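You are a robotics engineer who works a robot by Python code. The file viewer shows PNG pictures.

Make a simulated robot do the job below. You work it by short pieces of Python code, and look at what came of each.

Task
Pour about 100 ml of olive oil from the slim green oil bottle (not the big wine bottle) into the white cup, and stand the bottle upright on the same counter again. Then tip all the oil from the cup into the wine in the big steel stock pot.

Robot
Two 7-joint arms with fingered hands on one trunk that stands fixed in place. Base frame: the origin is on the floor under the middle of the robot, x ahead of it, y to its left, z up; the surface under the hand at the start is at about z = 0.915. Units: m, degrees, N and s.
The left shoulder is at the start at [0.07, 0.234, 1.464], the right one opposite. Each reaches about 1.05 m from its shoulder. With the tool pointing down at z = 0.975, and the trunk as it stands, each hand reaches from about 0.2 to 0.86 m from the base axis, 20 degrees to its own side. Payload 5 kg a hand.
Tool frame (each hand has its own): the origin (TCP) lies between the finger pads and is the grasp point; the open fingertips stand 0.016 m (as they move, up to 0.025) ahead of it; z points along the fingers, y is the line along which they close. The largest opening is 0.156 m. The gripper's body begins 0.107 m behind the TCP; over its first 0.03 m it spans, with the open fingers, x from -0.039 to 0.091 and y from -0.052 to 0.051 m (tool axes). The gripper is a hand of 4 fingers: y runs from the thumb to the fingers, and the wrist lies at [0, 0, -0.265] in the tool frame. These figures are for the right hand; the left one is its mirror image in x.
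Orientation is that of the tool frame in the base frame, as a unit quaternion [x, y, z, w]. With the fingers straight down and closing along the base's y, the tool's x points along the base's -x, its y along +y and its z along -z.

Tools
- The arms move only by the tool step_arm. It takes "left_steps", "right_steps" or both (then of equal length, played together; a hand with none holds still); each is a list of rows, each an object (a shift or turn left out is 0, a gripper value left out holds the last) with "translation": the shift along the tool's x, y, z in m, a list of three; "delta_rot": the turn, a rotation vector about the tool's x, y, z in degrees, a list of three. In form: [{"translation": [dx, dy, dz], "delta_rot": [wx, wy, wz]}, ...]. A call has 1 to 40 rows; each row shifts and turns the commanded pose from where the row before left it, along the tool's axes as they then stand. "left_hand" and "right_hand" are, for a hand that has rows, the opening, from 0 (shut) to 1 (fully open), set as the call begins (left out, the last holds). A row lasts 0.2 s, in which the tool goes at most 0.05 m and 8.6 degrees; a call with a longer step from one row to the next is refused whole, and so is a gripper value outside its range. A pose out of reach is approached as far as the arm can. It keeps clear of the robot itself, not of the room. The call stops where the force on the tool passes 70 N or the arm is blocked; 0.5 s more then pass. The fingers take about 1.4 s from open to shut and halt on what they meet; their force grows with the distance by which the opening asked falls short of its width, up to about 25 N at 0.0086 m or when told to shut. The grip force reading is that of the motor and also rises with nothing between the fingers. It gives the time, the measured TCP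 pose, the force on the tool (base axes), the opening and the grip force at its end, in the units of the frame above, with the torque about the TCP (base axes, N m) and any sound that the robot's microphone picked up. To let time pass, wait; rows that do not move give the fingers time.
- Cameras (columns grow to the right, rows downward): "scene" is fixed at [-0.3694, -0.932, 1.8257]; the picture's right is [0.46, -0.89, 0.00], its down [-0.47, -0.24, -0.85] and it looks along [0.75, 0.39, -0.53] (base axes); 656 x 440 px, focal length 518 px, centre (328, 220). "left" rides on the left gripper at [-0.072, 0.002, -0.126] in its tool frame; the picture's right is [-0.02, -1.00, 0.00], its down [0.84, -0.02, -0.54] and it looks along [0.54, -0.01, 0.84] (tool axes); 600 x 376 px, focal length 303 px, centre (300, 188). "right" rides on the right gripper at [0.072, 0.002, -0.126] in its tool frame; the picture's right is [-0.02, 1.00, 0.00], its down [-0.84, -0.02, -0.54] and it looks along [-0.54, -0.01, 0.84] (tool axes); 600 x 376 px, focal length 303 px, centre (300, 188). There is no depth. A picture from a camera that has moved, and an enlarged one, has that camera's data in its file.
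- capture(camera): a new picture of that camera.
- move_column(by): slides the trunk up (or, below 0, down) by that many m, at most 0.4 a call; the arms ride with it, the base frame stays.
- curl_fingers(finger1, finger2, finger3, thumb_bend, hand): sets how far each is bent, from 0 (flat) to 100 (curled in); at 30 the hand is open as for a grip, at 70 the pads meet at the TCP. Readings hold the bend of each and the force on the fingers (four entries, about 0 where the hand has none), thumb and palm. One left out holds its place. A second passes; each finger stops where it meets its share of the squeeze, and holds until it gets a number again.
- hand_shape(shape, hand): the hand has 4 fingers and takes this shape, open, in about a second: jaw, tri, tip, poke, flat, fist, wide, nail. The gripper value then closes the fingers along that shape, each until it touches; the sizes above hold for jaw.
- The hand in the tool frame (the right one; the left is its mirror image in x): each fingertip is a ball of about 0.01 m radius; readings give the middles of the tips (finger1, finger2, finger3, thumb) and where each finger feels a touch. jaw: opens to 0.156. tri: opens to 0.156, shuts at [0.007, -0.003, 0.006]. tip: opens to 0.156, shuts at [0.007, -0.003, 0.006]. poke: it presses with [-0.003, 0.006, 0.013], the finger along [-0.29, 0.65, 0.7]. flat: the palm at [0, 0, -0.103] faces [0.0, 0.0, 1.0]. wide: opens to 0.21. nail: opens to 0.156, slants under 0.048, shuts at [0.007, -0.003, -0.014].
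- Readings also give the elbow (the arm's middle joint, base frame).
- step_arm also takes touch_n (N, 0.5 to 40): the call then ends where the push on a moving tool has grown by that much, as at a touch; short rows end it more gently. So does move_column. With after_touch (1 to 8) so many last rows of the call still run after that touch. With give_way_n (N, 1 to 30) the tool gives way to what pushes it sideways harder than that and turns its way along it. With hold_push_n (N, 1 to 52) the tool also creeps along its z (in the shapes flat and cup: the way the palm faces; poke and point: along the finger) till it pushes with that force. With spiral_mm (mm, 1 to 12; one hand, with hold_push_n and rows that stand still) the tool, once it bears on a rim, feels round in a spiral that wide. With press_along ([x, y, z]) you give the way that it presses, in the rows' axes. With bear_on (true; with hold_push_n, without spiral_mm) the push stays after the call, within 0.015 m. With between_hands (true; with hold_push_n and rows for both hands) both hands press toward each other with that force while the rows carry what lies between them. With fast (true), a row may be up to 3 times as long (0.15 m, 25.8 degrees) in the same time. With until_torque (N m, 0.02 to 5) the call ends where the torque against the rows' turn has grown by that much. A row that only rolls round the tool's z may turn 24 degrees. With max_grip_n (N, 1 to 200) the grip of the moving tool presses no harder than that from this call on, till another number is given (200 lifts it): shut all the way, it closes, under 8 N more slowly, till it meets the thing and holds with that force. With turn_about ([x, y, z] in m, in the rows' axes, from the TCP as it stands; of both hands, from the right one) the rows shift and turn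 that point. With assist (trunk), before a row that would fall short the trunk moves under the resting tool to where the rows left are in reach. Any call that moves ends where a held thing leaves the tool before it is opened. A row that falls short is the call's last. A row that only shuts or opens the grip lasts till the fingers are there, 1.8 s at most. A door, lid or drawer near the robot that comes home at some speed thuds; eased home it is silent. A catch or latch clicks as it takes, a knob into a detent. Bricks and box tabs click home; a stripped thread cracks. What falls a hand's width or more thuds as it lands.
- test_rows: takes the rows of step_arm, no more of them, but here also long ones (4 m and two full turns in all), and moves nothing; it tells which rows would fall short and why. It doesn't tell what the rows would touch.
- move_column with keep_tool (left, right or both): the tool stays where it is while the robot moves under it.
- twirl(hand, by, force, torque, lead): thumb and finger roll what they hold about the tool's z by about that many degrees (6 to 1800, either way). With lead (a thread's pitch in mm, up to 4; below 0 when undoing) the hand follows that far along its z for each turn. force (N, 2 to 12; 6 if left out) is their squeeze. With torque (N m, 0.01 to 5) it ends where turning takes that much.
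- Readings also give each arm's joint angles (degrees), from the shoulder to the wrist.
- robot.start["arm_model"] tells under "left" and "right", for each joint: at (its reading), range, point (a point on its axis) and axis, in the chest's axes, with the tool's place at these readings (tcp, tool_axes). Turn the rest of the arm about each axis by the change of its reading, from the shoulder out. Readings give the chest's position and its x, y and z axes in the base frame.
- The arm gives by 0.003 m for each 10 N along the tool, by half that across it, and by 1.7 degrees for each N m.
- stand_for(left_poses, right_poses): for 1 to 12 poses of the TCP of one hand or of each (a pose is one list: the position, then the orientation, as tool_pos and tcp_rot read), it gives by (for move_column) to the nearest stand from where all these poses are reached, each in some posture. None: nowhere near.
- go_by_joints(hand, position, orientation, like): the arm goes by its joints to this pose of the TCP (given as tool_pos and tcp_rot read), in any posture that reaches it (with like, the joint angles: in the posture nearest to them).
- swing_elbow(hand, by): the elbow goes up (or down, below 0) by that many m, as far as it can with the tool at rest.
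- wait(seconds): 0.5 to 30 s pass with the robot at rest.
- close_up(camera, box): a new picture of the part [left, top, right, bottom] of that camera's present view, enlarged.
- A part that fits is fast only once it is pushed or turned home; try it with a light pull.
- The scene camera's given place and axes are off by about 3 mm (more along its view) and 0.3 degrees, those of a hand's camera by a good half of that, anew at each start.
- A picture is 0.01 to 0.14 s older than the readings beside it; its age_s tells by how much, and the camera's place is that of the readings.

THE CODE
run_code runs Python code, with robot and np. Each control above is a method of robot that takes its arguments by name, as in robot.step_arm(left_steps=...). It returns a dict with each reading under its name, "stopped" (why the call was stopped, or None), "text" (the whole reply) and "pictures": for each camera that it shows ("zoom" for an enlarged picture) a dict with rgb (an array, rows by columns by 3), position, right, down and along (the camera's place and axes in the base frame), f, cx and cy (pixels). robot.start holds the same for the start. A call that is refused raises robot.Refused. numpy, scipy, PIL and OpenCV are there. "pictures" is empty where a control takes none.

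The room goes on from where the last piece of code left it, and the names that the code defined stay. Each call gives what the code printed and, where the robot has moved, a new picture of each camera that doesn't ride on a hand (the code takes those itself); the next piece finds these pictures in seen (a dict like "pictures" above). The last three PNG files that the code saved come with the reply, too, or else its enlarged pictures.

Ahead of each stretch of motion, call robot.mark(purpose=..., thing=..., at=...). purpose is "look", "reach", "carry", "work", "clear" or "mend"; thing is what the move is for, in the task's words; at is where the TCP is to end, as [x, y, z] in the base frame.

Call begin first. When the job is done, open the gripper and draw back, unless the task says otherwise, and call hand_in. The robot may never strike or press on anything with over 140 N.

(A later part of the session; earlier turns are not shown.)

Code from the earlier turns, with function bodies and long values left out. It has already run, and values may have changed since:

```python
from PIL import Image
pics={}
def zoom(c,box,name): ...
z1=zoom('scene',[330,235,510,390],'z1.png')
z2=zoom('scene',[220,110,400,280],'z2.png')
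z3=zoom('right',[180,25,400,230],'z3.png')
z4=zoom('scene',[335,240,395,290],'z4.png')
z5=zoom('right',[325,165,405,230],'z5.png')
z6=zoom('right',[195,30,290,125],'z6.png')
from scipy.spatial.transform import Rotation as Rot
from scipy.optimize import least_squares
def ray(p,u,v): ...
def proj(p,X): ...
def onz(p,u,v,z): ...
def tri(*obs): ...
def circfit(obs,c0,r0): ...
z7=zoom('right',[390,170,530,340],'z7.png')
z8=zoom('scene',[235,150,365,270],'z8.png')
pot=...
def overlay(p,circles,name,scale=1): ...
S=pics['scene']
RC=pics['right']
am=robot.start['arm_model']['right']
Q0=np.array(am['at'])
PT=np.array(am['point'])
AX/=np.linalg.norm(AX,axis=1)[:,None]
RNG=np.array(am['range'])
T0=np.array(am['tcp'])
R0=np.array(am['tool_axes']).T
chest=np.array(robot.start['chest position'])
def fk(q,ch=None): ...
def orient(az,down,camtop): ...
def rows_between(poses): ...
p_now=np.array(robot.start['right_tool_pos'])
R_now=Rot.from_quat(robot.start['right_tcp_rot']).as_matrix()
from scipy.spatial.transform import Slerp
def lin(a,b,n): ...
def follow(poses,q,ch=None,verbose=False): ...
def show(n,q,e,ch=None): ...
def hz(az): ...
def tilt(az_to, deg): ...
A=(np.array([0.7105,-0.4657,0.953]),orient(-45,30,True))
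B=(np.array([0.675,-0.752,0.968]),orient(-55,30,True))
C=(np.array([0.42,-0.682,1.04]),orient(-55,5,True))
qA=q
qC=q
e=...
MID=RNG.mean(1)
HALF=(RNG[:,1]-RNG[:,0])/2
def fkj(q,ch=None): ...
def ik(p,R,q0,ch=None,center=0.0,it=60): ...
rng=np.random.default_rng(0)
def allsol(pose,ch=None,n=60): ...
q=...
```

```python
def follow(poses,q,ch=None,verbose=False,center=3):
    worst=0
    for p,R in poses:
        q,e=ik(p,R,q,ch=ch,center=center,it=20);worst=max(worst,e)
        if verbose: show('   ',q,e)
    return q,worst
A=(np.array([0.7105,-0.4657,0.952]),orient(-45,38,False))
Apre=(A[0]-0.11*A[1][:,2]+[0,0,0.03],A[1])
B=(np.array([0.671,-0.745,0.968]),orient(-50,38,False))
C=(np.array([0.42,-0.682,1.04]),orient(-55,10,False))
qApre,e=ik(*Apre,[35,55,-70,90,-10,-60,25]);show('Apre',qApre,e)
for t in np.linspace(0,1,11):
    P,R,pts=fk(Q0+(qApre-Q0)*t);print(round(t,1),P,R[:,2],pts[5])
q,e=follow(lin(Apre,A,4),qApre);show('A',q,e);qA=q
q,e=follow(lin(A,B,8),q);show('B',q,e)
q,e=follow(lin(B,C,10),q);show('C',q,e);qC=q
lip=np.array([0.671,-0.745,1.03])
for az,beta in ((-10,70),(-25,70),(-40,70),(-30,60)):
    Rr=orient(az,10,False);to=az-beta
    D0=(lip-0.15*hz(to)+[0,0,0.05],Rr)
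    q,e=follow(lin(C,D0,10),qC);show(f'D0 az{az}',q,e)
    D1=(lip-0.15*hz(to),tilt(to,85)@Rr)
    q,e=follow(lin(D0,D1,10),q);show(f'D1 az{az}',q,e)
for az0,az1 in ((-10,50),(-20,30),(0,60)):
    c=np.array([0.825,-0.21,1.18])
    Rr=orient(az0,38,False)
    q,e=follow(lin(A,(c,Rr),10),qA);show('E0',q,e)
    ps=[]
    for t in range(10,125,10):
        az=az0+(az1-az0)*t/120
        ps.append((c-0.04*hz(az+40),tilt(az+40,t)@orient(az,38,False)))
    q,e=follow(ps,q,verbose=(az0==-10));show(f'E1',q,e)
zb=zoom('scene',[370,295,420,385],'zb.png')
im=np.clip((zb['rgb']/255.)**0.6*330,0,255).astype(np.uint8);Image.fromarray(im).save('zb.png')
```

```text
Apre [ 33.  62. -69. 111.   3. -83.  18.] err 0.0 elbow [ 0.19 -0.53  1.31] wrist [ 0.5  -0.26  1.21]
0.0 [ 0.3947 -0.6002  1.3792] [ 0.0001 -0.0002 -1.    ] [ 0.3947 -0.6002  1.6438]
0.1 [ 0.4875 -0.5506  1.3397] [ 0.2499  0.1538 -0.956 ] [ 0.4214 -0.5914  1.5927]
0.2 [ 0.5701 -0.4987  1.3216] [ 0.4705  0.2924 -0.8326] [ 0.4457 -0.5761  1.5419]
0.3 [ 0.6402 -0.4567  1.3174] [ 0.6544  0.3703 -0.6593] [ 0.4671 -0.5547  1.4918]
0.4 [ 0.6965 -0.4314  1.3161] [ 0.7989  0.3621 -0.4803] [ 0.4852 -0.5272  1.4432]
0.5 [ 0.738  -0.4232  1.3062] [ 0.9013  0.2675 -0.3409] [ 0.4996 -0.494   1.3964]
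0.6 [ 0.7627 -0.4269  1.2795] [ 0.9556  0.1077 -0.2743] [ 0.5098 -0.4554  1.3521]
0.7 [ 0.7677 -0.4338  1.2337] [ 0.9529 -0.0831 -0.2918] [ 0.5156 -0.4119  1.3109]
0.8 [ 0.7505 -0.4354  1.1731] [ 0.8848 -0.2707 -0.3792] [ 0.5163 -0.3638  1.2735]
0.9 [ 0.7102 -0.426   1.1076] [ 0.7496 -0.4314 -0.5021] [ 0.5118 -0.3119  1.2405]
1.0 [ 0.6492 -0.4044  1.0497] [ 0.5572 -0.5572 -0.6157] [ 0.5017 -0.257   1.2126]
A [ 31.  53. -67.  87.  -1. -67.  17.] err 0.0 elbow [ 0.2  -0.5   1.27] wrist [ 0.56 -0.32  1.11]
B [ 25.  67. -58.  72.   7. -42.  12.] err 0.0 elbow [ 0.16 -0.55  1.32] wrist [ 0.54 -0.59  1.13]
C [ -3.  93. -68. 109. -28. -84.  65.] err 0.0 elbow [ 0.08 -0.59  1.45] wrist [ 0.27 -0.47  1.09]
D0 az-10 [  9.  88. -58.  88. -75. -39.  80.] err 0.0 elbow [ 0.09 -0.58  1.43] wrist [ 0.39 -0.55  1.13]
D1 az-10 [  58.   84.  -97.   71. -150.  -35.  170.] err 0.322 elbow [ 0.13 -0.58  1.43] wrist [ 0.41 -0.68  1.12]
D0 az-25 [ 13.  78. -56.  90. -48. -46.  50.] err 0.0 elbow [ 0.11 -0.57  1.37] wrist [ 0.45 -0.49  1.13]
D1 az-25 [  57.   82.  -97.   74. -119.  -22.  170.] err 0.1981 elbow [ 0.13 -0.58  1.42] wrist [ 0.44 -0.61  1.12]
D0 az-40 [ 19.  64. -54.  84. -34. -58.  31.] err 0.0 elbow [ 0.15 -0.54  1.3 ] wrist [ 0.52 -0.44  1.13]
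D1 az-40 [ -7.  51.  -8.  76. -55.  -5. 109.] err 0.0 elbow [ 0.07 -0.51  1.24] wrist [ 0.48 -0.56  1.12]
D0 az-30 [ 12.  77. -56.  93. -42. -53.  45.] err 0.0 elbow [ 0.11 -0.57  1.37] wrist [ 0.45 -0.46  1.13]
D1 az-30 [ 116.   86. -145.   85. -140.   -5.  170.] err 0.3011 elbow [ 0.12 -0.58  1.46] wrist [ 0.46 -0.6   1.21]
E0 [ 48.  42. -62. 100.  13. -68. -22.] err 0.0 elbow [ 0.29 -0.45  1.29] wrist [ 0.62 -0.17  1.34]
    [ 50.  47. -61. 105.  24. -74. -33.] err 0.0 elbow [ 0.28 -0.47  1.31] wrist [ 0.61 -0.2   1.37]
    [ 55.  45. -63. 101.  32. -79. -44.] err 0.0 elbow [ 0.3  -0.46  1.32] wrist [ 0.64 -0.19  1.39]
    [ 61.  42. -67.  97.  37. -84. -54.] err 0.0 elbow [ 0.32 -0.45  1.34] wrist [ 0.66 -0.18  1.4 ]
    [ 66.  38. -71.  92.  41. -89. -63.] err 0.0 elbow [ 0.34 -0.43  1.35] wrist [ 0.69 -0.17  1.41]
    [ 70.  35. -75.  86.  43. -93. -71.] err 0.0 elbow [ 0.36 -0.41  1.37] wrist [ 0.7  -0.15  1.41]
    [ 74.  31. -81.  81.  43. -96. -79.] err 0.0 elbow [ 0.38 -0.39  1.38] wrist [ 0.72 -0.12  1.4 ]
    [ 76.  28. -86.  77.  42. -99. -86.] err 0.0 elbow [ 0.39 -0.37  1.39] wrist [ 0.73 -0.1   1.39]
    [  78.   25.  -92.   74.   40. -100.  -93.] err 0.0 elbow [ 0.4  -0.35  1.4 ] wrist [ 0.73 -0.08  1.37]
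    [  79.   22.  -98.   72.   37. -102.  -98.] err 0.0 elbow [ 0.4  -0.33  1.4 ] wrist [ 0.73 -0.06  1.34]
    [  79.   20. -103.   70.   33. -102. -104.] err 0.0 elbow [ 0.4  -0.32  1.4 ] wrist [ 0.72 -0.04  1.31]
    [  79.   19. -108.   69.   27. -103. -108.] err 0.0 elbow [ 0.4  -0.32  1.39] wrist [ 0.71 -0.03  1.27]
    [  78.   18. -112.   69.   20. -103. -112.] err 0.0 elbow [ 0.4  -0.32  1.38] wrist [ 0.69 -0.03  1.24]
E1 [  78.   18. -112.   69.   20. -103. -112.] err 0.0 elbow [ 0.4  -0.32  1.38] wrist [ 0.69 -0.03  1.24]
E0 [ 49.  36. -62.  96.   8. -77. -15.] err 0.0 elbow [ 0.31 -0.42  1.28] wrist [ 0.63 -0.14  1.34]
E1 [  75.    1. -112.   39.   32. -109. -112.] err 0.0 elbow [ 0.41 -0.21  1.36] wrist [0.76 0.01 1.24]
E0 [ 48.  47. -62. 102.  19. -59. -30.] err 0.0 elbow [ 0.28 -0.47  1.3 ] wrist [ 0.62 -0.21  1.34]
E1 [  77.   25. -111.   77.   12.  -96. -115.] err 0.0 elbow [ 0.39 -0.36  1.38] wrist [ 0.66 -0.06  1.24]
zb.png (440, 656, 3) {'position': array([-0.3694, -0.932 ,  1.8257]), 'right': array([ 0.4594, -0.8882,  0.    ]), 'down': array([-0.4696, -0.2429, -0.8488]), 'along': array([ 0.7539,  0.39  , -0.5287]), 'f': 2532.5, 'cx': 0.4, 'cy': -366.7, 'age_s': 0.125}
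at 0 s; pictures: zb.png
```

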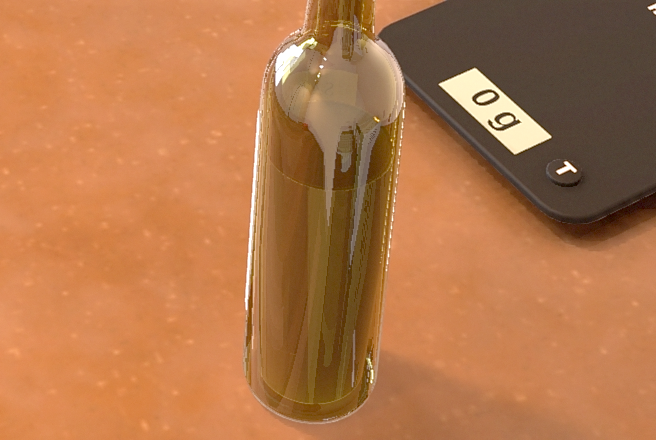

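```python
def zfront(p,u,v,c,r):
    o,d=ray(p,u,v)
    a=d[:2]@d[:2];b=2*d[:2]@(o[:2]-c);cc=(o[:2]-c)@(o[:2]-c)-r*r
    t=(-b-np.sqrt(b*b-4*a*cc))/(2*a);return (o+t*d)[2]
cb=np.array([0.4205,-0.6835])
print('level',zfront(zb,328,190,cb,0.0275),'oil bottom',zfront(zb,308,402,cb,0.0275),'glass bottom',zfront(zb,308,423,cb,0.029))
# volume model
hs=np.linspace(0.012,0.277,400);prof=np.interp(hs,[0,0.178,0.19,0.2,0.21,0.22,0.277],[0.0275,0.0275,0.0255,0.021,0.013,0.0105,0.0105])
def kept(T):
    T=np.radians(T);zl=0.277*np.cos(T)-0.0105*np.sin(T)
    s=np.clip((zl-hs*np.cos(T))/np.sin(T)/prof,-1,1)
    return np.sum(prof**2*(np.pi/2+np.arcsin(s)+s*np.sqrt(1-s*s)))*(hs[1]-hs[0])*1e6
print('oil ml',np.pi*0.0275**2*0.135*1e6)
print([(T,round(kept(T))) for T in range(66,94,2)])
for az,beta in ((-45,80),(-50,75),(-45,90),(-40,85)):
    Rr=orient(az,10,False);to=az-beta
    D0=(lip-0.15*hz(to)+[0,0,0.05],Rr)
    q,e=follow(lin(C,D0,10),qC);show(f'D0 az{az}',q,e)
    D1=(lip-0.15*hz(to),tilt(to,88)@Rr)
    q,e=follow(lin(D0,D1,10),q);show(f'D1 az{az}',q,e)
import matplotlib
```

```text
level 1.055879209700409 oil bottom 0.9249793811803951 glass bottom 0.9129112963327998
oil ml 320.73697497743296
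[(66, 464), (68, 463), (70, 460), (72, 455), (74, 448), (76, 436), (78, 420), (80, 395), (82, 356), (84, 301), (86, 240), (88, 176), (90, 116), (92, 62)]
D0 az-45 [ 25.  56. -53.  75. -32. -58.  27.] err 0.0 elbow [ 0.18 -0.51  1.28] wrist [ 0.57 -0.44  1.13]
D1 az-45 [  6.  50. -24.  66. -71. -25. 132.] err 0.0 elbow [ 0.13 -0.49  1.23] wrist [ 0.52 -0.51  1.08]
D0 az-50 [ 27.  53. -53.  73. -31. -63.  24.] err 0.0 elbow [ 0.19 -0.5   1.27] wrist [ 0.59 -0.42  1.13]
D1 az-50 [  4.  45. -16.  70. -56. -21. 112.] err 0.0 elbow [ 0.12 -0.48  1.21] wrist [ 0.53 -0.51  1.1 ]
D0 az-45 [ 28.  54. -53.  69. -33. -54.  27.] err 0.0 elbow [ 0.2  -0.5   1.27] wrist [ 0.59 -0.45  1.13]
D1 az-45 [ 20.  45. -39.  52. -74. -42. 140.] err 0.0 elbow [ 0.18 -0.47  1.23] wrist [ 0.56 -0.49  1.03]
D0 az-40 [ 24.  59. -53.  76. -35. -53.  30.] err 0.0 elbow [ 0.17 -0.52  1.29] wrist [ 0.56 -0.45  1.13]
D1 az-40 [ 11.  53. -33.  62. -77. -32. 145.] err 0.0 elbow [ 0.14 -0.5   1.25] wrist [ 0.52 -0.51  1.05]
Traceback (most recent call last):
  File "code11", line 22, in <module>
    import matplotlib
ModuleNotFoundError: No module named 'matplotlib'
at 0 s; pictures: none, as the robot has not moved
```

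```python
def handpts(w):
    out=[]
    for sx in (-1,1):
        for sy in (-1,1):
            y=w/2+0.01
            out+=[(sx*0.022,sy*y,0.006,0.011),(sx*0.022,sy*max(y,0.05),-0.03,0.013),(sx*0.024,sy*max(0.5*y+0.025,0.055),-0.065,0.016),(sx*0.025,sy*0.04,-0.10,0.018)]
    out+=[(0,0,-0.14,0.056),(0.07,0,-0.125,0.024),(0,0,-0.2,0.05),(0,0,-0.265,0.06)]
    return np.array(out)
OBS={'pot':(0.825,-0.21,0.135,1.103),'poth1':(0.885,-0.35,0.045,1.095),'poth2':(0.71,-0.11,0.045,1.095),'bottle':(0.42,-0.683,0.031,1.195),'mill':(0.895,-0.672,0.03,1.05),'counter':(0.8,-0.6,3,0.915)}
def clear(p,R,w,q=None,extra=None,obs=None):
    H=handpts(w)
    if extra is not None:H=np.vstack([H,extra])
    P=H[:,:3]@R.T+p;r=H[:,3]
    if q is not None:
        pts=fk(q)[2];F=np.array([pts[3]+(pts[5]-pts[3])*t for t in np.linspace(0,1,8)]);P=np.vstack([P,F]);r=np.r_[r,[0.065]*8]
    out={}
    for n,(x,y,rad,top) in (obs or OBS).items():
        dr=np.linalg.norm(P[:,:2]-[x,y],axis=1)-rad;dz=P[:,2]-top
        d=np.where((dr>0)&(dz>0),np.hypot(dr,dz),np.maximum(dr,dz))-r
        out[n]=d.min()
    return out
def pathclear(poses,w,q=None,extra=None,obs=None):
    m={}
    for p,R in poses:
        if q is not None:q,e=ik(p,R,q,center=3,it=20)
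        for k,v in clear(p,R,w,q,extra,obs).items():m[k]=round(min(m.get(k,9),v),3)
    return m
for pos in ([0.649,-0.404,1.05],[0.63,-0.41,1.08],[0.62,-0.42,1.08],[0.63,-0.42,1.11]):
    P_=(np.array(pos),orient(-45,38,False))
    qq,e=ik(*P_,[35,55,-70,90,-10,-60,25])
    m={}
    for t in np.linspace(0,1,41):
        q=Q0+(qq-Q0)*t;P,R,_=fk(q)
        for k,v in clear(P,R,0.156,q).items():m[k]=round(min(m.get(k,9),v),3)
    print(pos,np.round(qq),m)
print(clear(*A,0.105,qA))
```

```text
[0.649, -0.404, 1.05] [ 33.  62. -69. 112.   3. -83.  18.] {'pot': np.float64(0.008), 'poth1': np.float64(0.066), 'poth2': np.float64(0.146), 'bottle': np.float64(0.12), 'mill': np.float64(0.214), 'counter': np.float64(0.103)}
[0.63, -0.41, 1.08] [ 33.  67. -67. 118.   5. -85.  17.] {'pot': np.float64(0.024), 'poth1': np.float64(0.094), 'poth2': np.float64(0.158), 'bottle': np.float64(0.122), 'mill': np.float64(0.238), 'counter': np.float64(0.133)}
[0.62, -0.42, 1.08] [ 32.  69. -67. 119.   5. -84.  18.] {'pot': np.float64(0.035), 'poth1': np.float64(0.102), 'poth2': np.float64(0.17), 'bottle': np.float64(0.121), 'mill': np.float64(0.241), 'counter': np.float64(0.133)}
[0.63, -0.42, 1.11] [ 34.  70. -66. 121.   8. -85.  16.] {'pot': np.float64(0.041), 'poth1': np.float64(0.109), 'poth2': np.float64(0.169), 'bottle': np.float64(0.125), 'mill': np.float64(0.251), 'counter': np.float64(0.163)}
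{'pot': np.float64(0.05728937966386606), 'poth1': np.float64(0.08859290002598813), 'poth2': np.float64(0.14587576938439636), 'bottle': np.float64(0.16974248394733465), 'mill': np.float64(0.22132498960877608), 'counter': np.float64(0.004969794568698071)}
at 0 s; pictures: none, as the robot has not moved
```

```python
def quat(R): return Rot.from_matrix(R).as_quat().tolist()
def brief(r):
    print({k:r[k] for k in r if k in('stopped','clock') or (k.startswith('right') and k not in ('right_shape',))}, [ (k,r[k]) for k in r if 'sound' in k or 'heard' in k])
def meas(r): return np.array(r['right_tool_pos']),Rot.from_quat(r['right_tcp_rot']).as_matrix()
Apre=(np.array([0.622,-0.41,1.085]),orient(-45,38,False))
qq,e=ik(*Apre,[35,55,-70,90,-10,-60,25])
robot.mark(purpose='reach',thing='white cup',at=[0.7105,-0.4657,0.956])
r=robot.go_by_joints(hand='right',position=Apre[0].tolist(),orientation=quat(Apre[1]),like=qq.tolist())
print(r['text'])
cmd=Apre
h1=robot.capture(camera='right')['pictures']['right']
overlay(h1,[(0.7105,-0.4657,0.9805,0.0397),(0.7105,-0.4657,0.912,0.025)],'h1.png')
```

```text
clock: 5.9
left_tool_pos: [0.4522, -0.0138, 1.4241]
left_tcp_rot: [-0.001, 1.0, -0.001, 0.001]
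left_wrist_force: [0.0, 0.7, 0.4]
left_wrist_torque: [-0.01, -0.03, 0.0]
left_width: 0.156
left_gripper_force: 0.1
left_shape: jaw
left_bend: [30.0, 30.0, 30.0, 30.0]
left_finger forces: [0.0, 0.0, 0.0, 0.1, 0.0, 0.0]
left_fingertips: [[-0.0215, 0.0878, 0.0057], [0.0219, 0.0877, 0.0061], [0.0222, -0.088, 0.0063], [-0.0219, -0.0878, 0.0063]]
left_joint angles: [121.6, 31.6, -95.5, 100.8, -61.6, 96.0, -20.5]
left_elbow: [0.3433, 0.3907, 1.629]
right_tool_pos: [0.6225, -0.4043, 1.0898]
right_tcp_rot: [0.343, 0.83, -0.16, 0.41]
right_wrist_force: [1.7, 6.9, 6.7]
right_wrist_torque: [0.56, -0.19, 0.16]
right_width: 0.1553
right_gripper_force: 0.1
right_shape: jaw
right_bend: [34.0, 28.0, 30.0, 30.0]
right_finger forces: [7.9, 1.6, 0.1, 0.0, 0.0, 0.0]
right_fingertips: [[0.0221, 0.0795, 0.0087], [-0.0222, 0.0907, 0.0048], [-0.0216, -0.0873, 0.0054], [0.0222, -0.0866, 0.0054]]
right_touch: [[0.022, 0.073, 0.0126], [-0.0243, 0.0825, 0.0098], -, -]
right_joint angles: [29.5, 67.6, -63.9, 120.0, 3.8, -84.8, 17.2]
right_elbow: [0.163, -0.5463, 1.334]
trunk travel left (down, up): [-0.85, 0.09]
chest position: [-0.0018, 0.0008, 1.4654]
chest axes: [[1.0, 0.0002, 0.0005], [-0.0002, 1.0, -0.0012], [-0.0005, 0.0012, 1.0]]
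at 6 s; pictures: scene, h1.png
```

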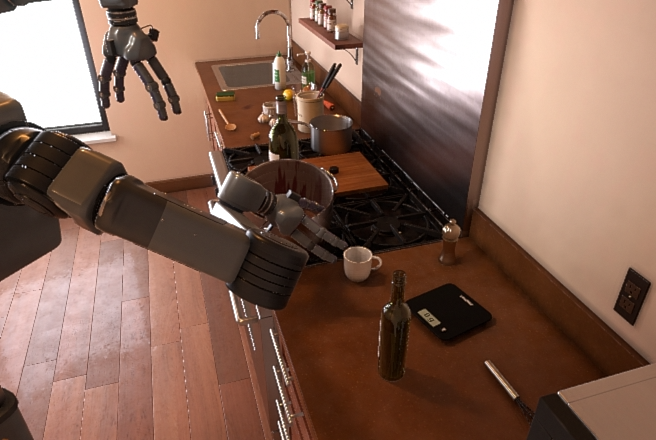

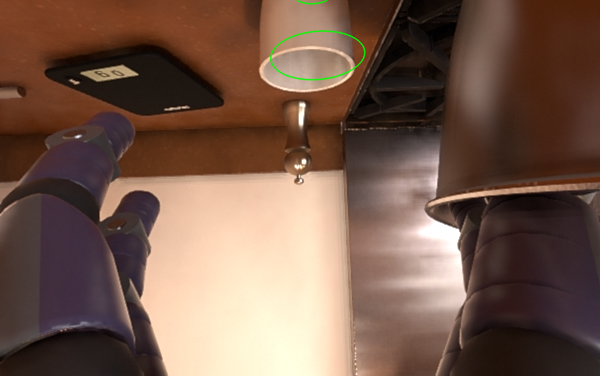

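```python
y1=zoom('scene',[215,140,385,290],'y1.png')
overlay(y1,[(pot[0],pot[1],pot[2],pot[3])],'y1o.png')
h2=robot.capture(camera='right')['pictures']['right'];print({k:v for k,v in h2.items() if k!='rgb'})
overlay(h2,[(0.7105,-0.4657,0.9805,0.0397),(pot[0],pot[1],pot[2],pot[3])],'h2.png')
```

```text
y1.png (440, 656, 3) {'position': array([-0.3694, -0.932 ,  1.8257]), 'right': array([ 0.4594, -0.8882,  0.    ]), 'down': array([-0.4696, -0.2429, -0.8488]), 'along': array([ 0.7539,  0.39  , -0.5287]), 'f': 1519.5, 'cx': 410.1, 'cy': 234.7, 'age_s': 0.111}
{'position': array([ 0.5227, -0.3045,  1.1121]), 'right': array([0.7096, 0.7038, 0.034 ]), 'down': array([ 0.0388, -0.0872,  0.9954]), 'along': array([ 0.7036, -0.705 , -0.0892]), 'f': 303.2, 'cx': 300.0, 'cy': 188.0, 'age_s': 0.123}
at 6 s; pictures: y1.png, y1o.png, h2.png
```

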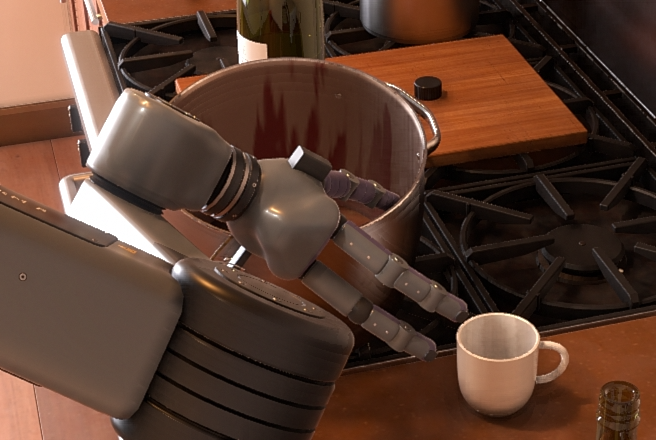

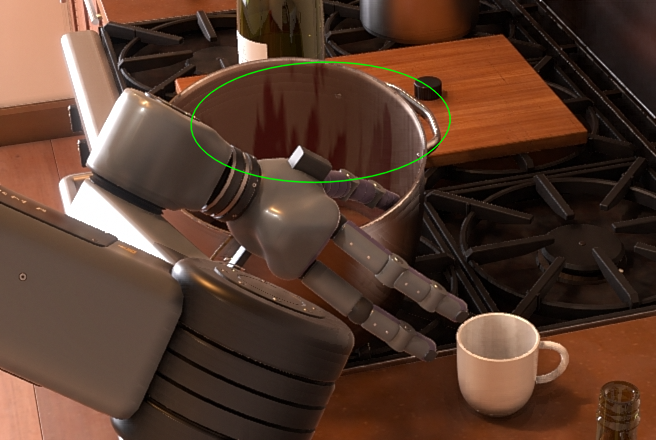

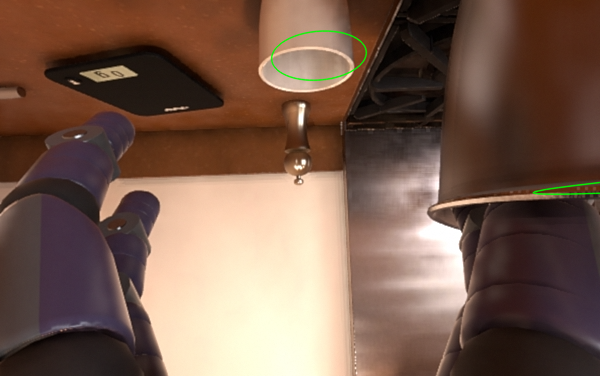

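```python
y2=zoom('scene',[235,150,350,230],'y2.png')
y3=zoom('right',[400,140,600,265],'y3.png')
y4=zoom('right',[30,10,380,200],'y4.png')
```

```text
y2.png (440, 656, 3) {'position': array([-0.3694, -0.932 ,  1.8257]), 'right': array([ 0.4594, -0.8882,  0.    ]), 'down': array([-0.4696, -0.2429, -0.8488]), 'along': array([ 0.7539,  0.39  , -0.5287]), 'f': 2849.0, 'cx': 523.2, 'cy': 385.0, 'age_s': 0.111}
y3.png (376, 600, 3) {'position': array([ 0.5227, -0.3045,  1.1121]), 'right': array([0.7096, 0.7038, 0.034 ]), 'down': array([ 0.0388, -0.0872,  0.9954]), 'along': array([ 0.7036, -0.705 , -0.0892]), 'f': 909.5, 'cx': -300.0, 'cy': 144.5, 'age_s': 0.123}
y4.png (376, 600, 3) {'position': array([ 0.5227, -0.3045,  1.1121]), 'right': array([0.7096, 0.7038, 0.034 ]), 'down': array([ 0.0388, -0.0872,  0.9954]), 'along': array([ 0.7036, -0.705 , -0.0892]), 'f': 519.7, 'cx': 462.9, 'cy': 322.3, 'age_s': 0.123}
at 6 s; pictures: y2.png, y3.png, y4.png
```

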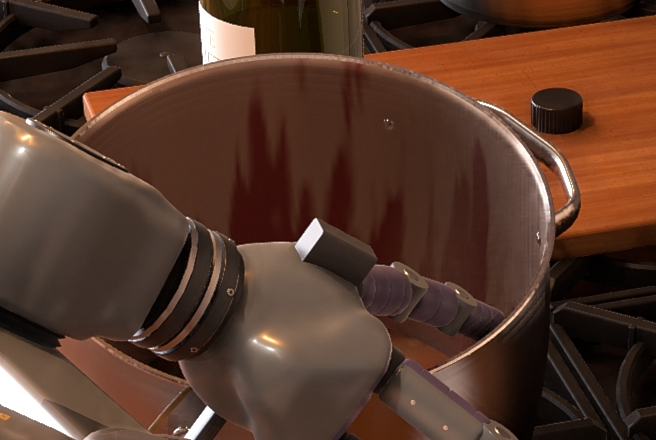

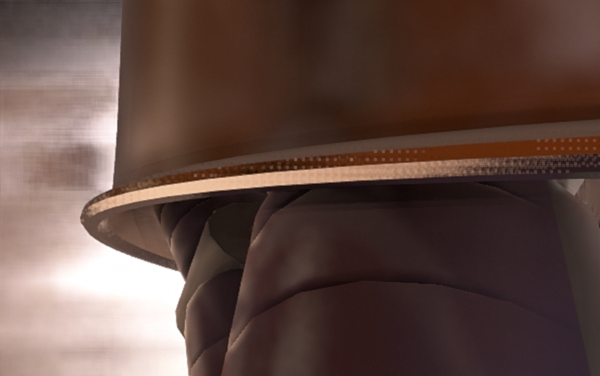

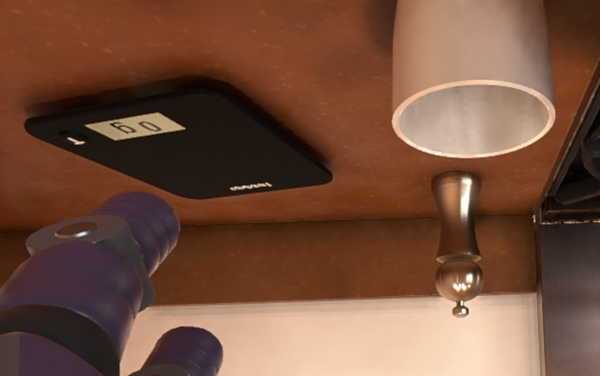

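```python
def adj(p,rv,dp=np.zeros(3)):
    R=Rot.from_rotvec(rv).as_matrix();o=dict(p)
    for k in('right','down','along'):o[k]=R@p[k]
    o['position']=p['position']+dp;return o
def ringres(p,pts,c,n,r):
    n=np.array(n)/np.linalg.norm(n);a=np.cross(n,[1,0,0]);a/=np.linalg.norm(a);b=np.cross(n,a)
    t=np.linspace(0,2*np.pi,721);P=c+r*(np.outer(np.cos(t),a)+np.outer(np.sin(t),b))
    ok=(P-p['position'])@p['along']>0.01
    U=proj(p,P);out=[]
    for u in pts:
        d=np.linalg.norm(U-u,axis=1);d[~ok]=1e9;i=min(d.argmin(),719);tt=U[i+1]-U[i];tt/=np.linalg.norm(tt);w=u-U[i]
        out.append((tt[0]*w[1]-tt[1]*w[0])/p['f'])
    return np.array(out)
ptobs=[[(z1,0,394,268),(z3,1,188,220),(y4,2,77,141)],
       [(z1,0,354,233),(z3,1,232,240),(y4,2,135,127)],
       [(z1,0,461,187),(z3,1,187,317),(y4,2,251,187)],
       [(z1,0,519,360),(z3,1,76,180),(h2,2,24,92)],
       [(z4,0,622,297),(z6,1,226,292)]]
cupobs=[(z4,0,[(142,130),(266,58),(391,135),(270,205),(180,76),(352,80),(180,184),(355,186)]),(z5,1,[(206,240),(330,138),(424,212),(298,312),(240,172),(395,161),(390,280),(232,290)]),(y4,2,[(392,121),(474,79),(556,114),(474,158),(420,91),(530,89),(420,148),(530,144)])]
def f(x):
    cams=[(x[0:3],x[3:6]),(x[6:9],x[9:12]),(x[12:15],x[15:18])]
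    out=[x[0:3]/0.004,x[3:6]/0.003,x[6:9]/0.003,x[9:12]/0.002,x[12:15]/0.008,x[15:18]/0.003]
    for i,ob in enumerate(ptobs):
        X=x[22+3*i:25+3*i]
        for p,k,u,v in ob: out.append((proj(adj(p,*cams[k]),X)-[u,v])/p['f']/(0.0007 if k==0 else 0.002))
    for p,k,pts in cupobs: out.append(ringres(adj(p,*cams[k]),np.array(pts,float),x[18:21],[0,0,1],x[21])/(0.0007 if k==0 else 0.002))
    return np.concatenate(out)
x0=np.r_[np.zeros(18),0.71,-0.466,0.98,0.04,np.concatenate([tri(*[(p,u,v) for p,k,u,v in ob])[0] for ob in ptobs])]
s=least_squares(f,x0,x_scale=0.003);x=s.x
print('cost',s.cost,'cams',np.degrees(x[0:3]),x[3:6],np.degrees(x[6:9]),x[9:12],np.degrees(x[12:15]),x[15:18])
print('cup',x[18:22]);print(x[22:].reshape(-1,3))
CS=(x[0:3],x[3:6]);CR0=(x[6:9],x[9:12]);CR1=(x[12:15],x[15:18])
pot2,e=circfit([(adj(z8,*CS),[(157,122),(175,85),(240,52),(320,40),(450,67),(484,108),(460,150),(400,179),(310,190),(230,181),(175,155)]),(adj(z7,*CR0),[(291,191),(262,221),(244,255),(241,280),(255,309),(281,328)])],[0.8,-0.22,1.1],0.13);print('pot at start',pot2,e)
rimS=np.array([(75,135),(130,93),(200,67),(300,53),(400,68),(480,105),(535,163),(554,225),(540,290),(500,335),(440,370),(95,341),(140,367),(180,383)],float)
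rimH=np.array([(81,216),(100,243),(170,268),(120,190),(250,168),(400,152),(580,140)],float)
def g(x):
    n=[x[3],x[4],1]
    return np.r_[ringres(adj(y2,*CS),rimS,x[:3],n,x[5])/0.001,ringres(adj(y3,*CR1),rimH,x[:3],n,x[5])/0.015]
s=least_squares(g,[0.72,-0.22,1.12,-0.2,-0.1,0.132],x_scale=0.01);print(s.x,s.cost,np.round(s.fun,1))
n=np.array([s.x[3],s.x[4],1]);n/=np.linalg.norm(n);print('tilt',np.degrees(np.arccos(n[2])),'az',np.degrees(np.arctan2(n[1],n[0])))
potc,potn,potr=s.x[:3],n,s.x[5]
P,R=meas(r)
for t in r['right_fingertips']+[[0.022,0.073,0.0126],[-0.0243,0.0825,0.0098]]:
    W=P+R@t;d=W-potc;print(W,'axial',d@n,'radial',np.linalg.norm(d-(d@n)*n))
```

```text
cost 7.562054914791804 cams [ 0.1622 -0.038   0.0732] [ 0.0012 -0.0005  0.0013] [-0.1105 -0.032  -0.0277] [-0.001  -0.0001 -0.0008] [-0.208   0.315  -0.3486] [0.001  0.0008 0.0005]
cup [ 0.6984 -0.4699  0.995   0.0389]
[[ 0.581  -0.7521  0.9412]
 [ 0.6077 -0.7073  0.9392]
 [ 0.7153 -0.7749  0.9374]
 [ 0.5384 -0.8696  0.9281]
 [ 0.4173 -0.6805  1.1976]]
pot at start [ 0.7851 -0.233   1.1298  0.1291] 0.0016333116487854127
[ 0.707  -0.2433  1.1391 -0.1825 -0.1525  0.1315] 1.4406943048317327 [-0.2  0.1 -0.3  0.4  0.3  0.1 -0.5 -0.4  0.8  0.4 -0.2  0.4 -0.1 -0.1
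 -0.7  0.2  0.2 -0.4 -0.3 -0.   0.1]
tilt 13.377727606385676 az -140.12760397750068
[ 0.6737 -0.3426  1.0683] axial -0.048241540782902964 radial 0.11689571380192676
[ 0.6983 -0.3519  1.1058] axial -0.014684644902169948 radial 0.11297797246951652
[ 0.5737 -0.479   1.1022] axial 0.022757768474231634 radial 0.2723268063342954
[ 0.5554 -0.4593  1.0676] axial -0.01057498192753697 radial 0.27318759966753625
[ 0.6714 -0.3495  1.0658] axial -0.04917203626835229 radial 0.12441487394615039
[ 0.6963 -0.3614  1.1043] axial -0.014412448042190011 radial 0.12275983940498772
at 6 s; pictures: none, as the robot has not moved
```

```python
def onplane(p,u,v,c,n):
    o,d=ray(p,u,v);return o+d*((c-o)@n)/(d@n)
for dz in (0.02,0.035):
    h0=[onz(adj(z8,*CS),u,v,1.13-dz) for u,v in ((120,172),(522,140))]
    print('start handles',h0,[np.degrees(np.arctan2(*(h[:2]-pot2[:2])[::-1])) for h in h0],[np.linalg.norm(h[:2]-pot2[:2]) for h in h0])
    h=onplane(adj(y2,*CS),565,170,potc-dz*potn,potn);d=h-potc+dz*potn;print('now',h,np.degrees(np.arctan2(d[1],d[0])),np.linalg.norm(d),'other',potc-dz*potn-d, R.T@(potc-dz*potn-d-P))
a=np.cross(potn,[1,0,0]);a/=np.linalg.norm(a);b=np.cross(potn,a)
for t in range(0,360,15):
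    W=potc+potr*(a*np.cos(np.radians(t))+b*np.sin(np.radians(t)));L=R.T@(W-P)
    if L[1]<0.14:print(t,W,L)
y5=zoom('scene',[215,205,345,300],'y5.png')
im=np.clip((y5['rgb']/255.)**0.6*300,0,255).astype(np.uint8);Image.fromarray(im).save('y5.png')
```

```text
start handles [array([ 0.6576, -0.1281,  1.11  ]), array([ 0.8465, -0.3821,  1.11  ])] [np.float64(140.58549493546337), np.float64(-67.6225822729585)] [np.float64(0.16509721859476215), np.float64(0.1613202219964811)]
now [ 0.8334 -0.3322  1.128 ] -36.794865553754434 0.15363307271148918 other [ 0.5877 -0.1485  1.1112] [ 0.1101  0.1585 -0.1729]
start handles [array([ 0.679 , -0.1113,  1.095 ]), array([ 0.8719, -0.3706,  1.095 ])] [np.float64(131.09115714231595), np.float64(-57.75845608576948)] [np.float64(0.16141428781873365), np.float64(0.16275359837371126)]
now [ 0.8517 -0.3231  1.1173] -31.515633951311216 0.1629600544054387 other [ 0.5747 -0.1532  1.0927] [ 0.1282  0.1457 -0.1664]
75 [ 0.582  -0.2063  1.1219] [ 0.0788  0.1134 -0.1511]
90 [ 0.5776 -0.2398  1.116 ] [ 0.0706  0.0863 -0.1316]
105 [ 0.582  -0.2735  1.1116] [ 0.0574  0.0653 -0.108 ]
120 [ 0.5949 -0.3052  1.1092] [ 0.0399  0.0517 -0.0818]
135 [ 0.6155 -0.3327  1.1087] [ 0.0194  0.0465 -0.0547]
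150 [ 0.6423 -0.3541  1.1104] [-0.0027  0.05   -0.0288]
165 [ 0.6735 -0.3679  1.1139] [-0.025   0.062  -0.0056]
180 [ 0.707  -0.3733  1.1192] [-0.0459  0.0818  0.0132]
195 [ 0.7405 -0.3698  1.1259] [-0.064   0.1078  0.0263]
210 [ 0.7717 -0.3576  1.1334] [-0.078   0.1385  0.0329]
y5.png (440, 656, 3) {'position': array([-0.3694, -0.932 ,  1.8257]), 'right': array([ 0.4594, -0.8882,  0.    ]), 'down': array([-0.4696, -0.2429, -0.8488]), 'along': array([ 0.7539,  0.39  , -0.5287]), 'f': 2399.2, 'cx': 550.3, 'cy': 69.5, 'age_s': 0.111}
at 6 s; pictures: y5.png
```

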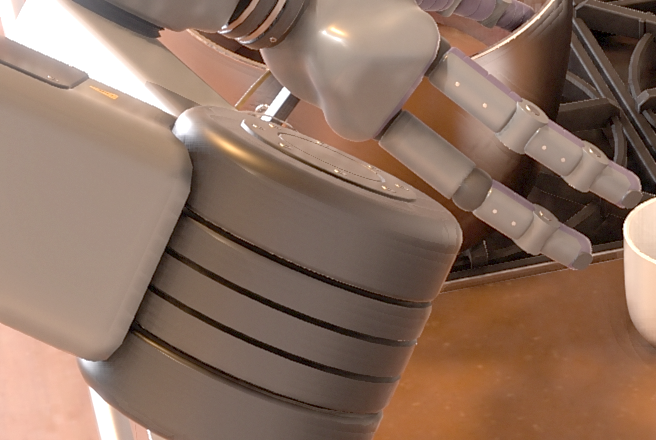

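```python
def play(poses,**kw):
    global cmd,r
    rows=rows_between([cmd]+list(poses))
    r=robot.step_arm(right_steps=rows,**kw)
    if r['stopped'] is None: cmd=poses[-1]
    else: cmd=meas(r)
    return r
def short(r):
    print(r['stopped'],'t',r['clock'],'pos',r['right_tool_pos'],'F',r['right_wrist_force'],'M',r['right_wrist_torque'],'w',r['right_width'],'ff',r['right_finger forces'],'touch',r.get('right_touch'),'q',r['right_joint angles'],[(k,r[k]) for k in r if not k.startswith(('left','right','chest','trunk','text','pictures','clock','stopped'))])
def ease(t): return t*t*(3-2*t)
dn=np.cross(np.cross([0,0,1],potn),potn);dn/=np.linalg.norm(dn)
piv=potc-0.195*potn+0.085*dn
rv=np.cross(potn,[0,0,1]);rv=rv/np.linalg.norm(rv)*np.arccos(potn[2])
print(piv,dn,'settled rim',piv+Rot.from_rotvec(rv).apply(potc-piv))
Pm,Rm=meas(r)
poses=[]
for t in np.linspace(0,1,19)[1:]:
    s_=0.5*t+0.5*ease(t)
    Q=Rot.from_rotvec(rv*s_).as_matrix()
    p0=cmd[0]+(Pm+np.array([0.003,0.006,0.006])-cmd[0])*t
    poses.append((piv+Q@(p0-piv),Q@cmd[1]))
print(poses[-1][0])
print(robot.test_rows(right_steps=rows_between([cmd]+poses))['text'])
robot.mark(purpose='mend',thing='stock pot',at=poses[-1][0].tolist())
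short(play(poses))
y6=zoom('scene',[215,140,385,290],'y6.png')
overlay(adj(y6,*CS),[tuple(pot2)],'y6.png')
h3=robot.capture(camera='right')['pictures']['right'];Image.fromarray(h3['rgb']).save('h3.png')
```

```text
[ 0.6781 -0.2674  0.9297] [-0.7466 -0.6237 -0.2314] settled rim [ 0.7434 -0.2129  1.1247]
[ 0.6576 -0.3715  1.1201]
every row is in reach
right fingertips at the last pose, as now bent (base frame): [[0.705, -0.314, 1.079], [0.735, -0.319, 1.113], [0.613, -0.442, 1.153], [0.587, -0.429, 1.12]]
None t 10.1 pos [0.6592, -0.3725, 1.1195] F [-0.7, 0.6, -0.5] M [0.0, 0.0, 0.02] w 0.1553 ff [0.0, 0.0, 0.1, 0.0, 0.1, 0.0] touch None q [39.7, 53.4, -65.4, 111.6, 8.2, -100.7, 0.0] []
y6.png (440, 656, 3) {'position': array([-0.3694, -0.932 ,  1.8257]), 'right': array([ 0.4594, -0.8882,  0.    ]), 'down': array([-0.4696, -0.2429, -0.8488]), 'along': array([ 0.7539,  0.39  , -0.5287]), 'f': 1519.5, 'cx': 410.1, 'cy': 234.7, 'age_s': 0.104}
at 10 s; pictures: scene, y6.png, h3.png
```

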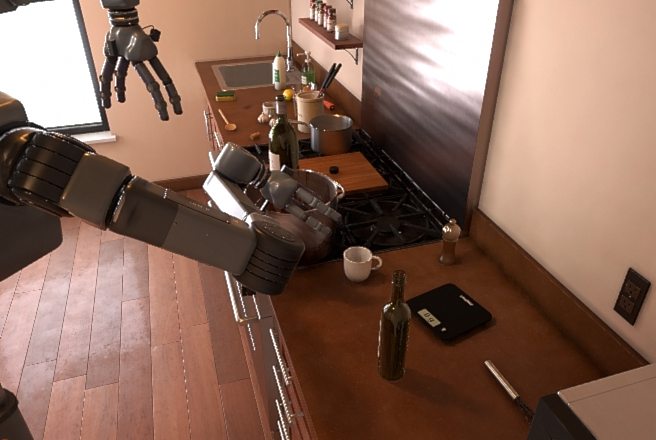

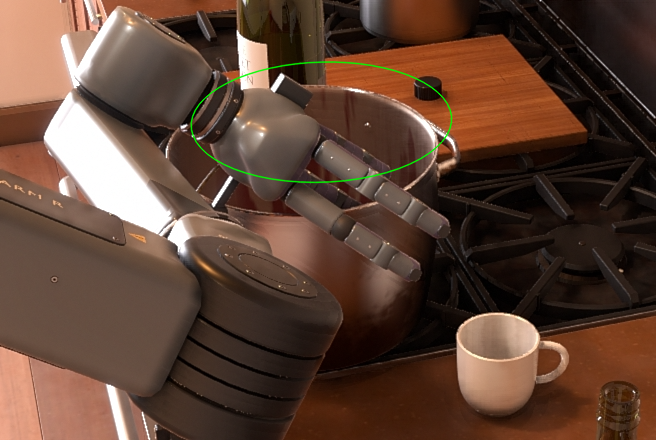

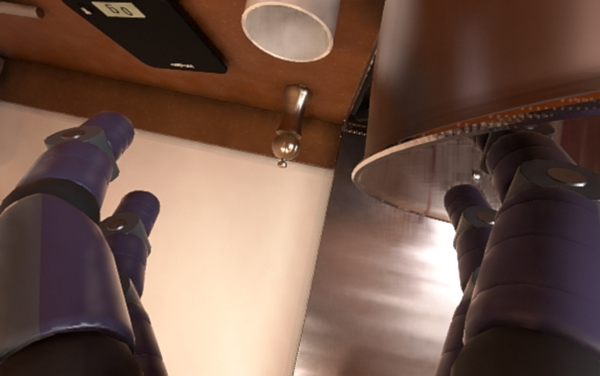

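```python
y7=zoom('scene',[245,155,355,235],'y7.png')
y8=zoom('right',[330,60,600,240],'y8.png')
y9=zoom('right',[40,0,360,200],'y9.png')
```

```text
y7.png (440, 656, 3) {'position': array([-0.3694, -0.932 ,  1.8257]), 'right': array([ 0.4594, -0.8882,  0.    ]), 'down': array([-0.4696, -0.2429, -0.8488]), 'along': array([ 0.7539,  0.39  , -0.5287]), 'f': 2849.0, 'cx': 482.0, 'cy': 357.5, 'age_s': 0.104}
y8.png (376, 600, 3) {'position': array([ 0.5625, -0.2648,  1.1451]), 'right': array([ 0.7009,  0.6822, -0.2085]), 'down': array([0.2224, 0.0688, 0.9725]), 'along': array([ 0.6778, -0.7279, -0.1035]), 'f': 633.3, 'cx': -26.7, 'cy': 267.4, 'age_s': 0.116}
y9.png (376, 600, 3) {'position': array([ 0.5625, -0.2648,  1.1451]), 'right': array([ 0.7009,  0.6822, -0.2085]), 'down': array([0.2224, 0.0688, 0.9725]), 'along': array([ 0.6778, -0.7279, -0.1035]), 'f': 568.5, 'cx': 487.5, 'cy': 352.5, 'age_s': 0.116}
at 10 s; pictures: y7.png, y8.png, y9.png
```

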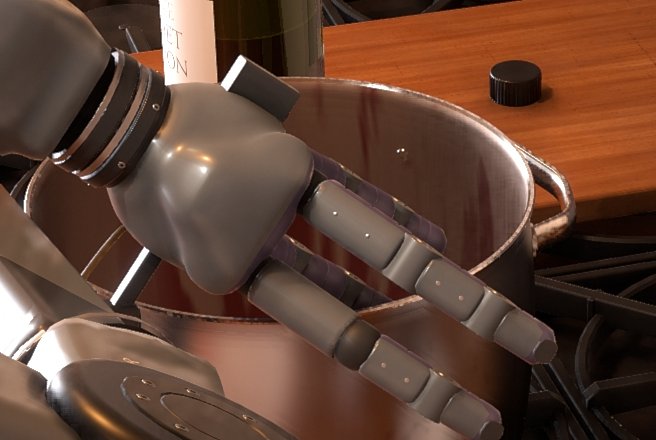

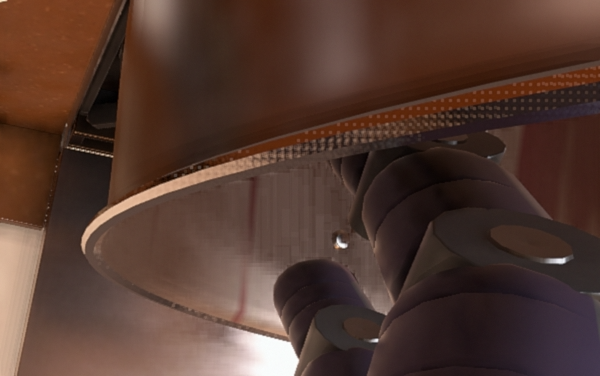

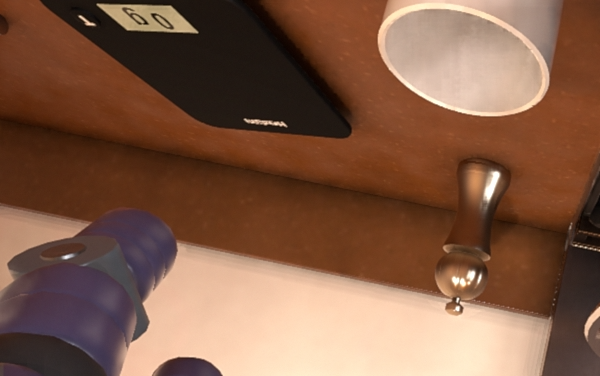

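```python
ptobs[0].append((y9,3,87,20));ptobs[1].append((y9,3,147,18));ptobs[2].append((y9,3,265,123))
cupobs.append((y9,3,[(378,37),(395,12),(440,3),(500,21),(540,56),(550,82),(535,105),(490,116),(430,101),(392,70)]))
rimS=np.array([(24,203),(35,170),(300,77),(360,82),(440,99),(500,132),(530,170),(534,205),(515,243),(485,267),(400,302),(380,308),(260,321),(200,318),(150,308),(100,290)],float)
rimH=np.array([(81,246),(90,223),(150,189),(250,158),(400,120),(95,270),(180,314),(270,339)],float)
pot0S=np.array([(157,122),(175,85),(240,52),(320,40),(450,67),(484,108),(460,150),(400,179),(310,190),(230,181),(175,155)],float)
pot0H=np.array([(291,190),(261,220),(242,255),(239,280),(253,309),(280,330)],float)
def f(x):
    cams=[(x[6*k:6*k+3],x[6*k+3:6*k+6]) for k in range(4)]
    out=[x[0:3]/0.004,x[3:6]/0.003,x[6:9]/0.003,x[9:12]/0.002,x[12:15]/0.008,x[15:18]/0.003,x[18:21]/0.004,x[21:24]/0.002]
    sg=lambda k:0.0007 if k==0 else 0.002
    for i,ob in enumerate(ptobs):
        X=x[37+3*i:40+3*i]
        for p,k,u,v in ob: out.append((proj(adj(p,*cams[k]),X)-[u,v])/p['f']/sg(k))
    for p,k,pts in cupobs: out.append(ringres(adj(p,*cams[k]),np.array(pts,float),x[24:27],[0,0,1],x[27])/sg(k))
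    out.append(ringres(adj(y7,*cams[0]),rimS,x[28:31],[x[31],x[32],1],x[33])/0.001)
    out.append(ringres(adj(y8,*cams[3]),rimH,x[28:31],[x[31],x[32],1],x[33])/0.012)
    out.append(ringres(adj(z8,*cams[0]),pot0S,x[34:37],[0,0,1],x[33])/0.001)
    out.append(ringres(adj(z7,*cams[1]),pot0H,x[34:37],[0,0,1],x[33])/0.003)
    return np.concatenate(out)
x0=np.r_[np.zeros(24),0.70,-0.47,0.995,0.039,0.71,-0.25,1.12,0,0,0.131,0.785,-0.233,1.13,np.concatenate([tri(*[(p,u,v) for p,k,u,v in ob])[0] for ob in ptobs])]
s=least_squares(f,x0,x_scale=0.003);x=s.x
print('cost',s.cost,[ (np.degrees(x[6*k:6*k+3]),x[6*k+3:6*k+6]) for k in range(4)])
print('cup',x[24:28],'pot now',x[28:34],'pot start',x[34:37]);print(x[37:].reshape(-1,3))
CS=(x[0:3],x[3:6]);CR0=(x[6:9],x[9:12]);CUP=x[24:28].copy();POT0=x[34:37].copy();potc=x[28:31].copy();potn=np.array([x[31],x[32],1]);potn/=np.linalg.norm(potn);potr=x[33]
print('tilt',np.degrees(np.arccos(potn[2])),np.degrees(np.arctan2(potn[1],potn[0])))
for dz in (0.02,0.03,0.04):
    h=onplane(adj(y7,*CS),568,205,potc-dz*potn,potn);d=h-potc+dz*potn;print('handle',h,np.degrees(np.arctan2(d[1],d[0])),np.linalg.norm(d))
Sa=adj(S,*CS)
for z in (0.915,0.93):
  print(z,'grate corner',onz(adj(z2,*CS),210,420,z),onz(adj(z2,*CS),108,105,z),onz(adj(z2,*CS),650,335,z))
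```

```text
cost 14.530793561104753 [(array([ 0.1626, -0.0867,  0.127 ]), array([ 0.0011, -0.0005,  0.0011])), (array([-0.0537, -0.078 , -0.0075]), array([-0.0009,  0.0005, -0.0001])), (array([-0.2   ,  0.2038, -0.3111]), array([0.0015, 0.0019, 0.0004])), (array([-0.0517,  0.1875, -0.0574]), array([-0.0002, -0.0011, -0.0006]))]
cup [ 0.6991 -0.4686  0.9953  0.0389] pot now [ 0.7386 -0.2378  1.1228 -0.0017 -0.0052  0.1314] pot start [ 0.797  -0.2253  1.1233]
[[ 0.5821 -0.751   0.941 ]
 [ 0.6087 -0.7061  0.939 ]
 [ 0.7165 -0.7738  0.938 ]
 [ 0.5396 -0.8687  0.9279]
 [ 0.4178 -0.6797  1.1978]]
tilt 0.3126468759882402 -108.08503476364122
handle [ 0.8259 -0.3611  1.1023] -54.746732948897495 0.15109865323992916
handle [ 0.8423 -0.3533  1.0923] -48.144804533235444 0.1552129448636661
handle [ 0.8586 -0.3455  1.0824] -41.9608668797177 0.16126759909465763
0.915 grate corner [ 0.6    -0.2208  0.915 ] [1.2352 0.3993 0.915 ] [ 0.9879 -0.6031  0.915 ]
0.93 grate corner [ 0.5841 -0.2325  0.93  ] [1.2088 0.3774 0.93  ] [ 0.9656 -0.6085  0.93  ]
at 10 s; pictures: none, as the robot has not moved
```

```python
from scipy.interpolate import PchipInterpolator
def path(wps,vmax=0.04,wmax=7.5,start=None,ramp=2.0,nmax=40,rampout=None):
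    wps=[start or cmd]+list(wps)
    Rr=wps[0][1]
    # incremental chord parameter
    d=[max(np.linalg.norm(b[0]-a[0])/vmax,np.degrees(Rot.from_matrix(a[1].T@b[1]).magnitude())/wmax,1e-3) for a,b in zip(wps[:-1],wps[1:])]
    u=np.r_[0,np.cumsum(d)]
    qs=[Rot.from_matrix(w[1]).as_quat() for w in wps]
    for i in range(1,len(qs)):
        if qs[i]@qs[i-1]<0:qs[i]=-qs[i]
    Y=np.array([np.r_[w[0],q] for w,q in zip(wps,qs)])
    sp=PchipInterpolator(u,Y);uu=np.linspace(0,u[-1],600);Z=sp(uu);RR=Rot.from_quat(Z[:,3:])
    ds=np.maximum(np.linalg.norm(np.diff(Z[:,:3],axis=0),axis=1)/vmax,np.degrees((RR[:-1].inv()*RR[1:]).magnitude())/wmax)+1e-9
    s=np.r_[0,np.cumsum(ds)];L=s[-1]
    ro=ramp if rampout is None else rampout
    n=1
    while True:
        k=np.arange(n);v=np.minimum(1,np.minimum((k+1)/(ramp+1),(n-k)/(ro+1)))
        if v.sum()>=L:break
        n+=1
    st=np.cumsum(v)/v.sum()*L;Z=sp(np.interp(st,s,uu))
    out=[(z[:3],Rot.from_quat(z[3:]).as_matrix()) for z in Z]
    return out
for dz in (0.03,0.04,0.045):
    h0=[onz(adj(z8,*CS),u,v,1.1233-dz) for u,v in ((120,172),(522,140))]
    print('start handles',[np.round(np.degrees(np.arctan2(*(h[:2]-POT0[:2])[::-1]))) for h in h0],[np.round(np.linalg.norm(h[:2]-POT0[:2]),3) for h in h0])
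def setpot(c,haz):
    OBS['pot']=(c[0],c[1],0.134,1.126)
    for n,a in (('poth1',haz),('poth2',haz+180)):
        h=np.array(c[:2])+0.135*hz(a)[:2];OBS[n]=(h[0],h[1],0.05,1.105)
setpot(potc,-44);OBS['cup']=(CUP[0],CUP[1],0.04,0.997);OBS['bottle']=(0.418,-0.68,0.031,1.2);OBS['counter']=(0.8,-0.6,3,0.92)
Rp=orient(-12,30,False)
c0=np.r_[potc[:2],0]+0.137*hz(192)+[0,0,1.006]   # middle of the upper fingertips at the wall
off=Rp@np.array([-0.022,0,0.006])
Pp=c0-off
W1=(cmd[0]+[-0.003,0,0.066],cmd[1])
W2=(np.array([0.575,-0.345,1.185]),orient(-28,33,False))
W3=(np.array([0.545,-0.295,1.08]),orient(-15,30,False))
W4=(Pp-0.022*hz(15),Rp)
ps=path([W1,W2,W3,W4],vmax=0.03)
print(len(ps),Pp)
q=np.array(r['right_joint angles'])
for i,(p,R_) in enumerate(ps):
    q,e=ik(p,R_,q,center=1,it=20)
    w=0.156 if i<7 else 0.03
    print(i,p,np.round(q),{k:round(float(v),3) for k,v in clear(p,R_,w,q).items() if v<0.05})
print(robot.test_rows(right_steps=rows_between([cmd]+ps))['text'])
```

```text
start handles [np.float64(134.0), np.float64(-61.0)] [np.float64(0.164), np.float64(0.163)]
start handles [np.float64(128.0), np.float64(-54.0)] [np.float64(0.164), np.float64(0.165)]
start handles [np.float64(125.0), np.float64(-51.0)] [np.float64(0.164), np.float64(0.167)]
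15 [ 0.5888 -0.2629  0.9899]
0 [ 0.6575 -0.3715  1.1298] [  40.   54.  -65.  112.    9. -102.   -1.] {'pot': -0.048, 'poth1': 0.045}
1 [ 0.6573 -0.3715  1.1493] [  41.   54.  -64.  114.   10. -103.   -2.] {'pot': -0.028}
2 [ 0.656  -0.3715  1.1784] [  42.   55.  -62.  116.   11. -106.   -4.] {'pot': 0.001}
3 [ 0.635  -0.3668  1.1859] [  39.   60.  -61.  123.   10. -102.   -1.] {'pot': 0.013}
4 [ 0.6097 -0.3595  1.1857] [ 33.  69. -60. 132.   7. -94.   4.] {'pot': 0.019}
5 [ 0.585  -0.3506  1.1853] [ 28.  78. -61. 138.   2. -85.   9.] {'pot': 0.025}
6 [ 0.5652 -0.3352  1.1763] [ 24.  83. -63. 141.  -5. -78.  14.] {'pot': 0.02}
7 [ 0.5557 -0.3225  1.1519] [ 21.  84. -65. 140. -13. -74.  16.] {'pot': 0.044}
8 [ 0.5497 -0.3117  1.1255] [ 18.  82. -67. 138. -19. -71.  18.] {'pot': 0.033}
9 [ 0.5459 -0.3016  1.0983] [ 16.  80. -69. 135. -24. -70.  19.] {'pot': 0.031}
10 [ 0.5453 -0.2918  1.0709] [ 15.  77. -70. 131. -27. -68.  19.] {'pot': 0.03}
11 [ 0.549  -0.2827  1.0434] [ 14.  73. -71. 127. -30. -66.  20.] {'pot': 0.025}
12 [ 0.5567 -0.275   1.0163] [ 14.  69. -71. 122. -32. -64.  20.] {'pot': 0.017}
13 [ 0.5636 -0.2706  0.9986] [ 14.  67. -71. 119. -33. -63.  20.] {'pot': 0.009, 'poth2': 0.048, 'counter': 0.046}
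14 [ 0.5675 -0.2686  0.9899] [ 13.  65. -71. 117. -34. -63.  20.] {'pot': 0.005, 'poth2': 0.044, 'counter': 0.037}
every row is in reach
right fingertips at the last pose, as now bent (base frame): [[0.58, -0.182, 0.968], [0.602, -0.186, 1.006], [0.565, -0.357, 1.006], [0.544, -0.354, 0.968]]
at 10 s; pictures: scene
```

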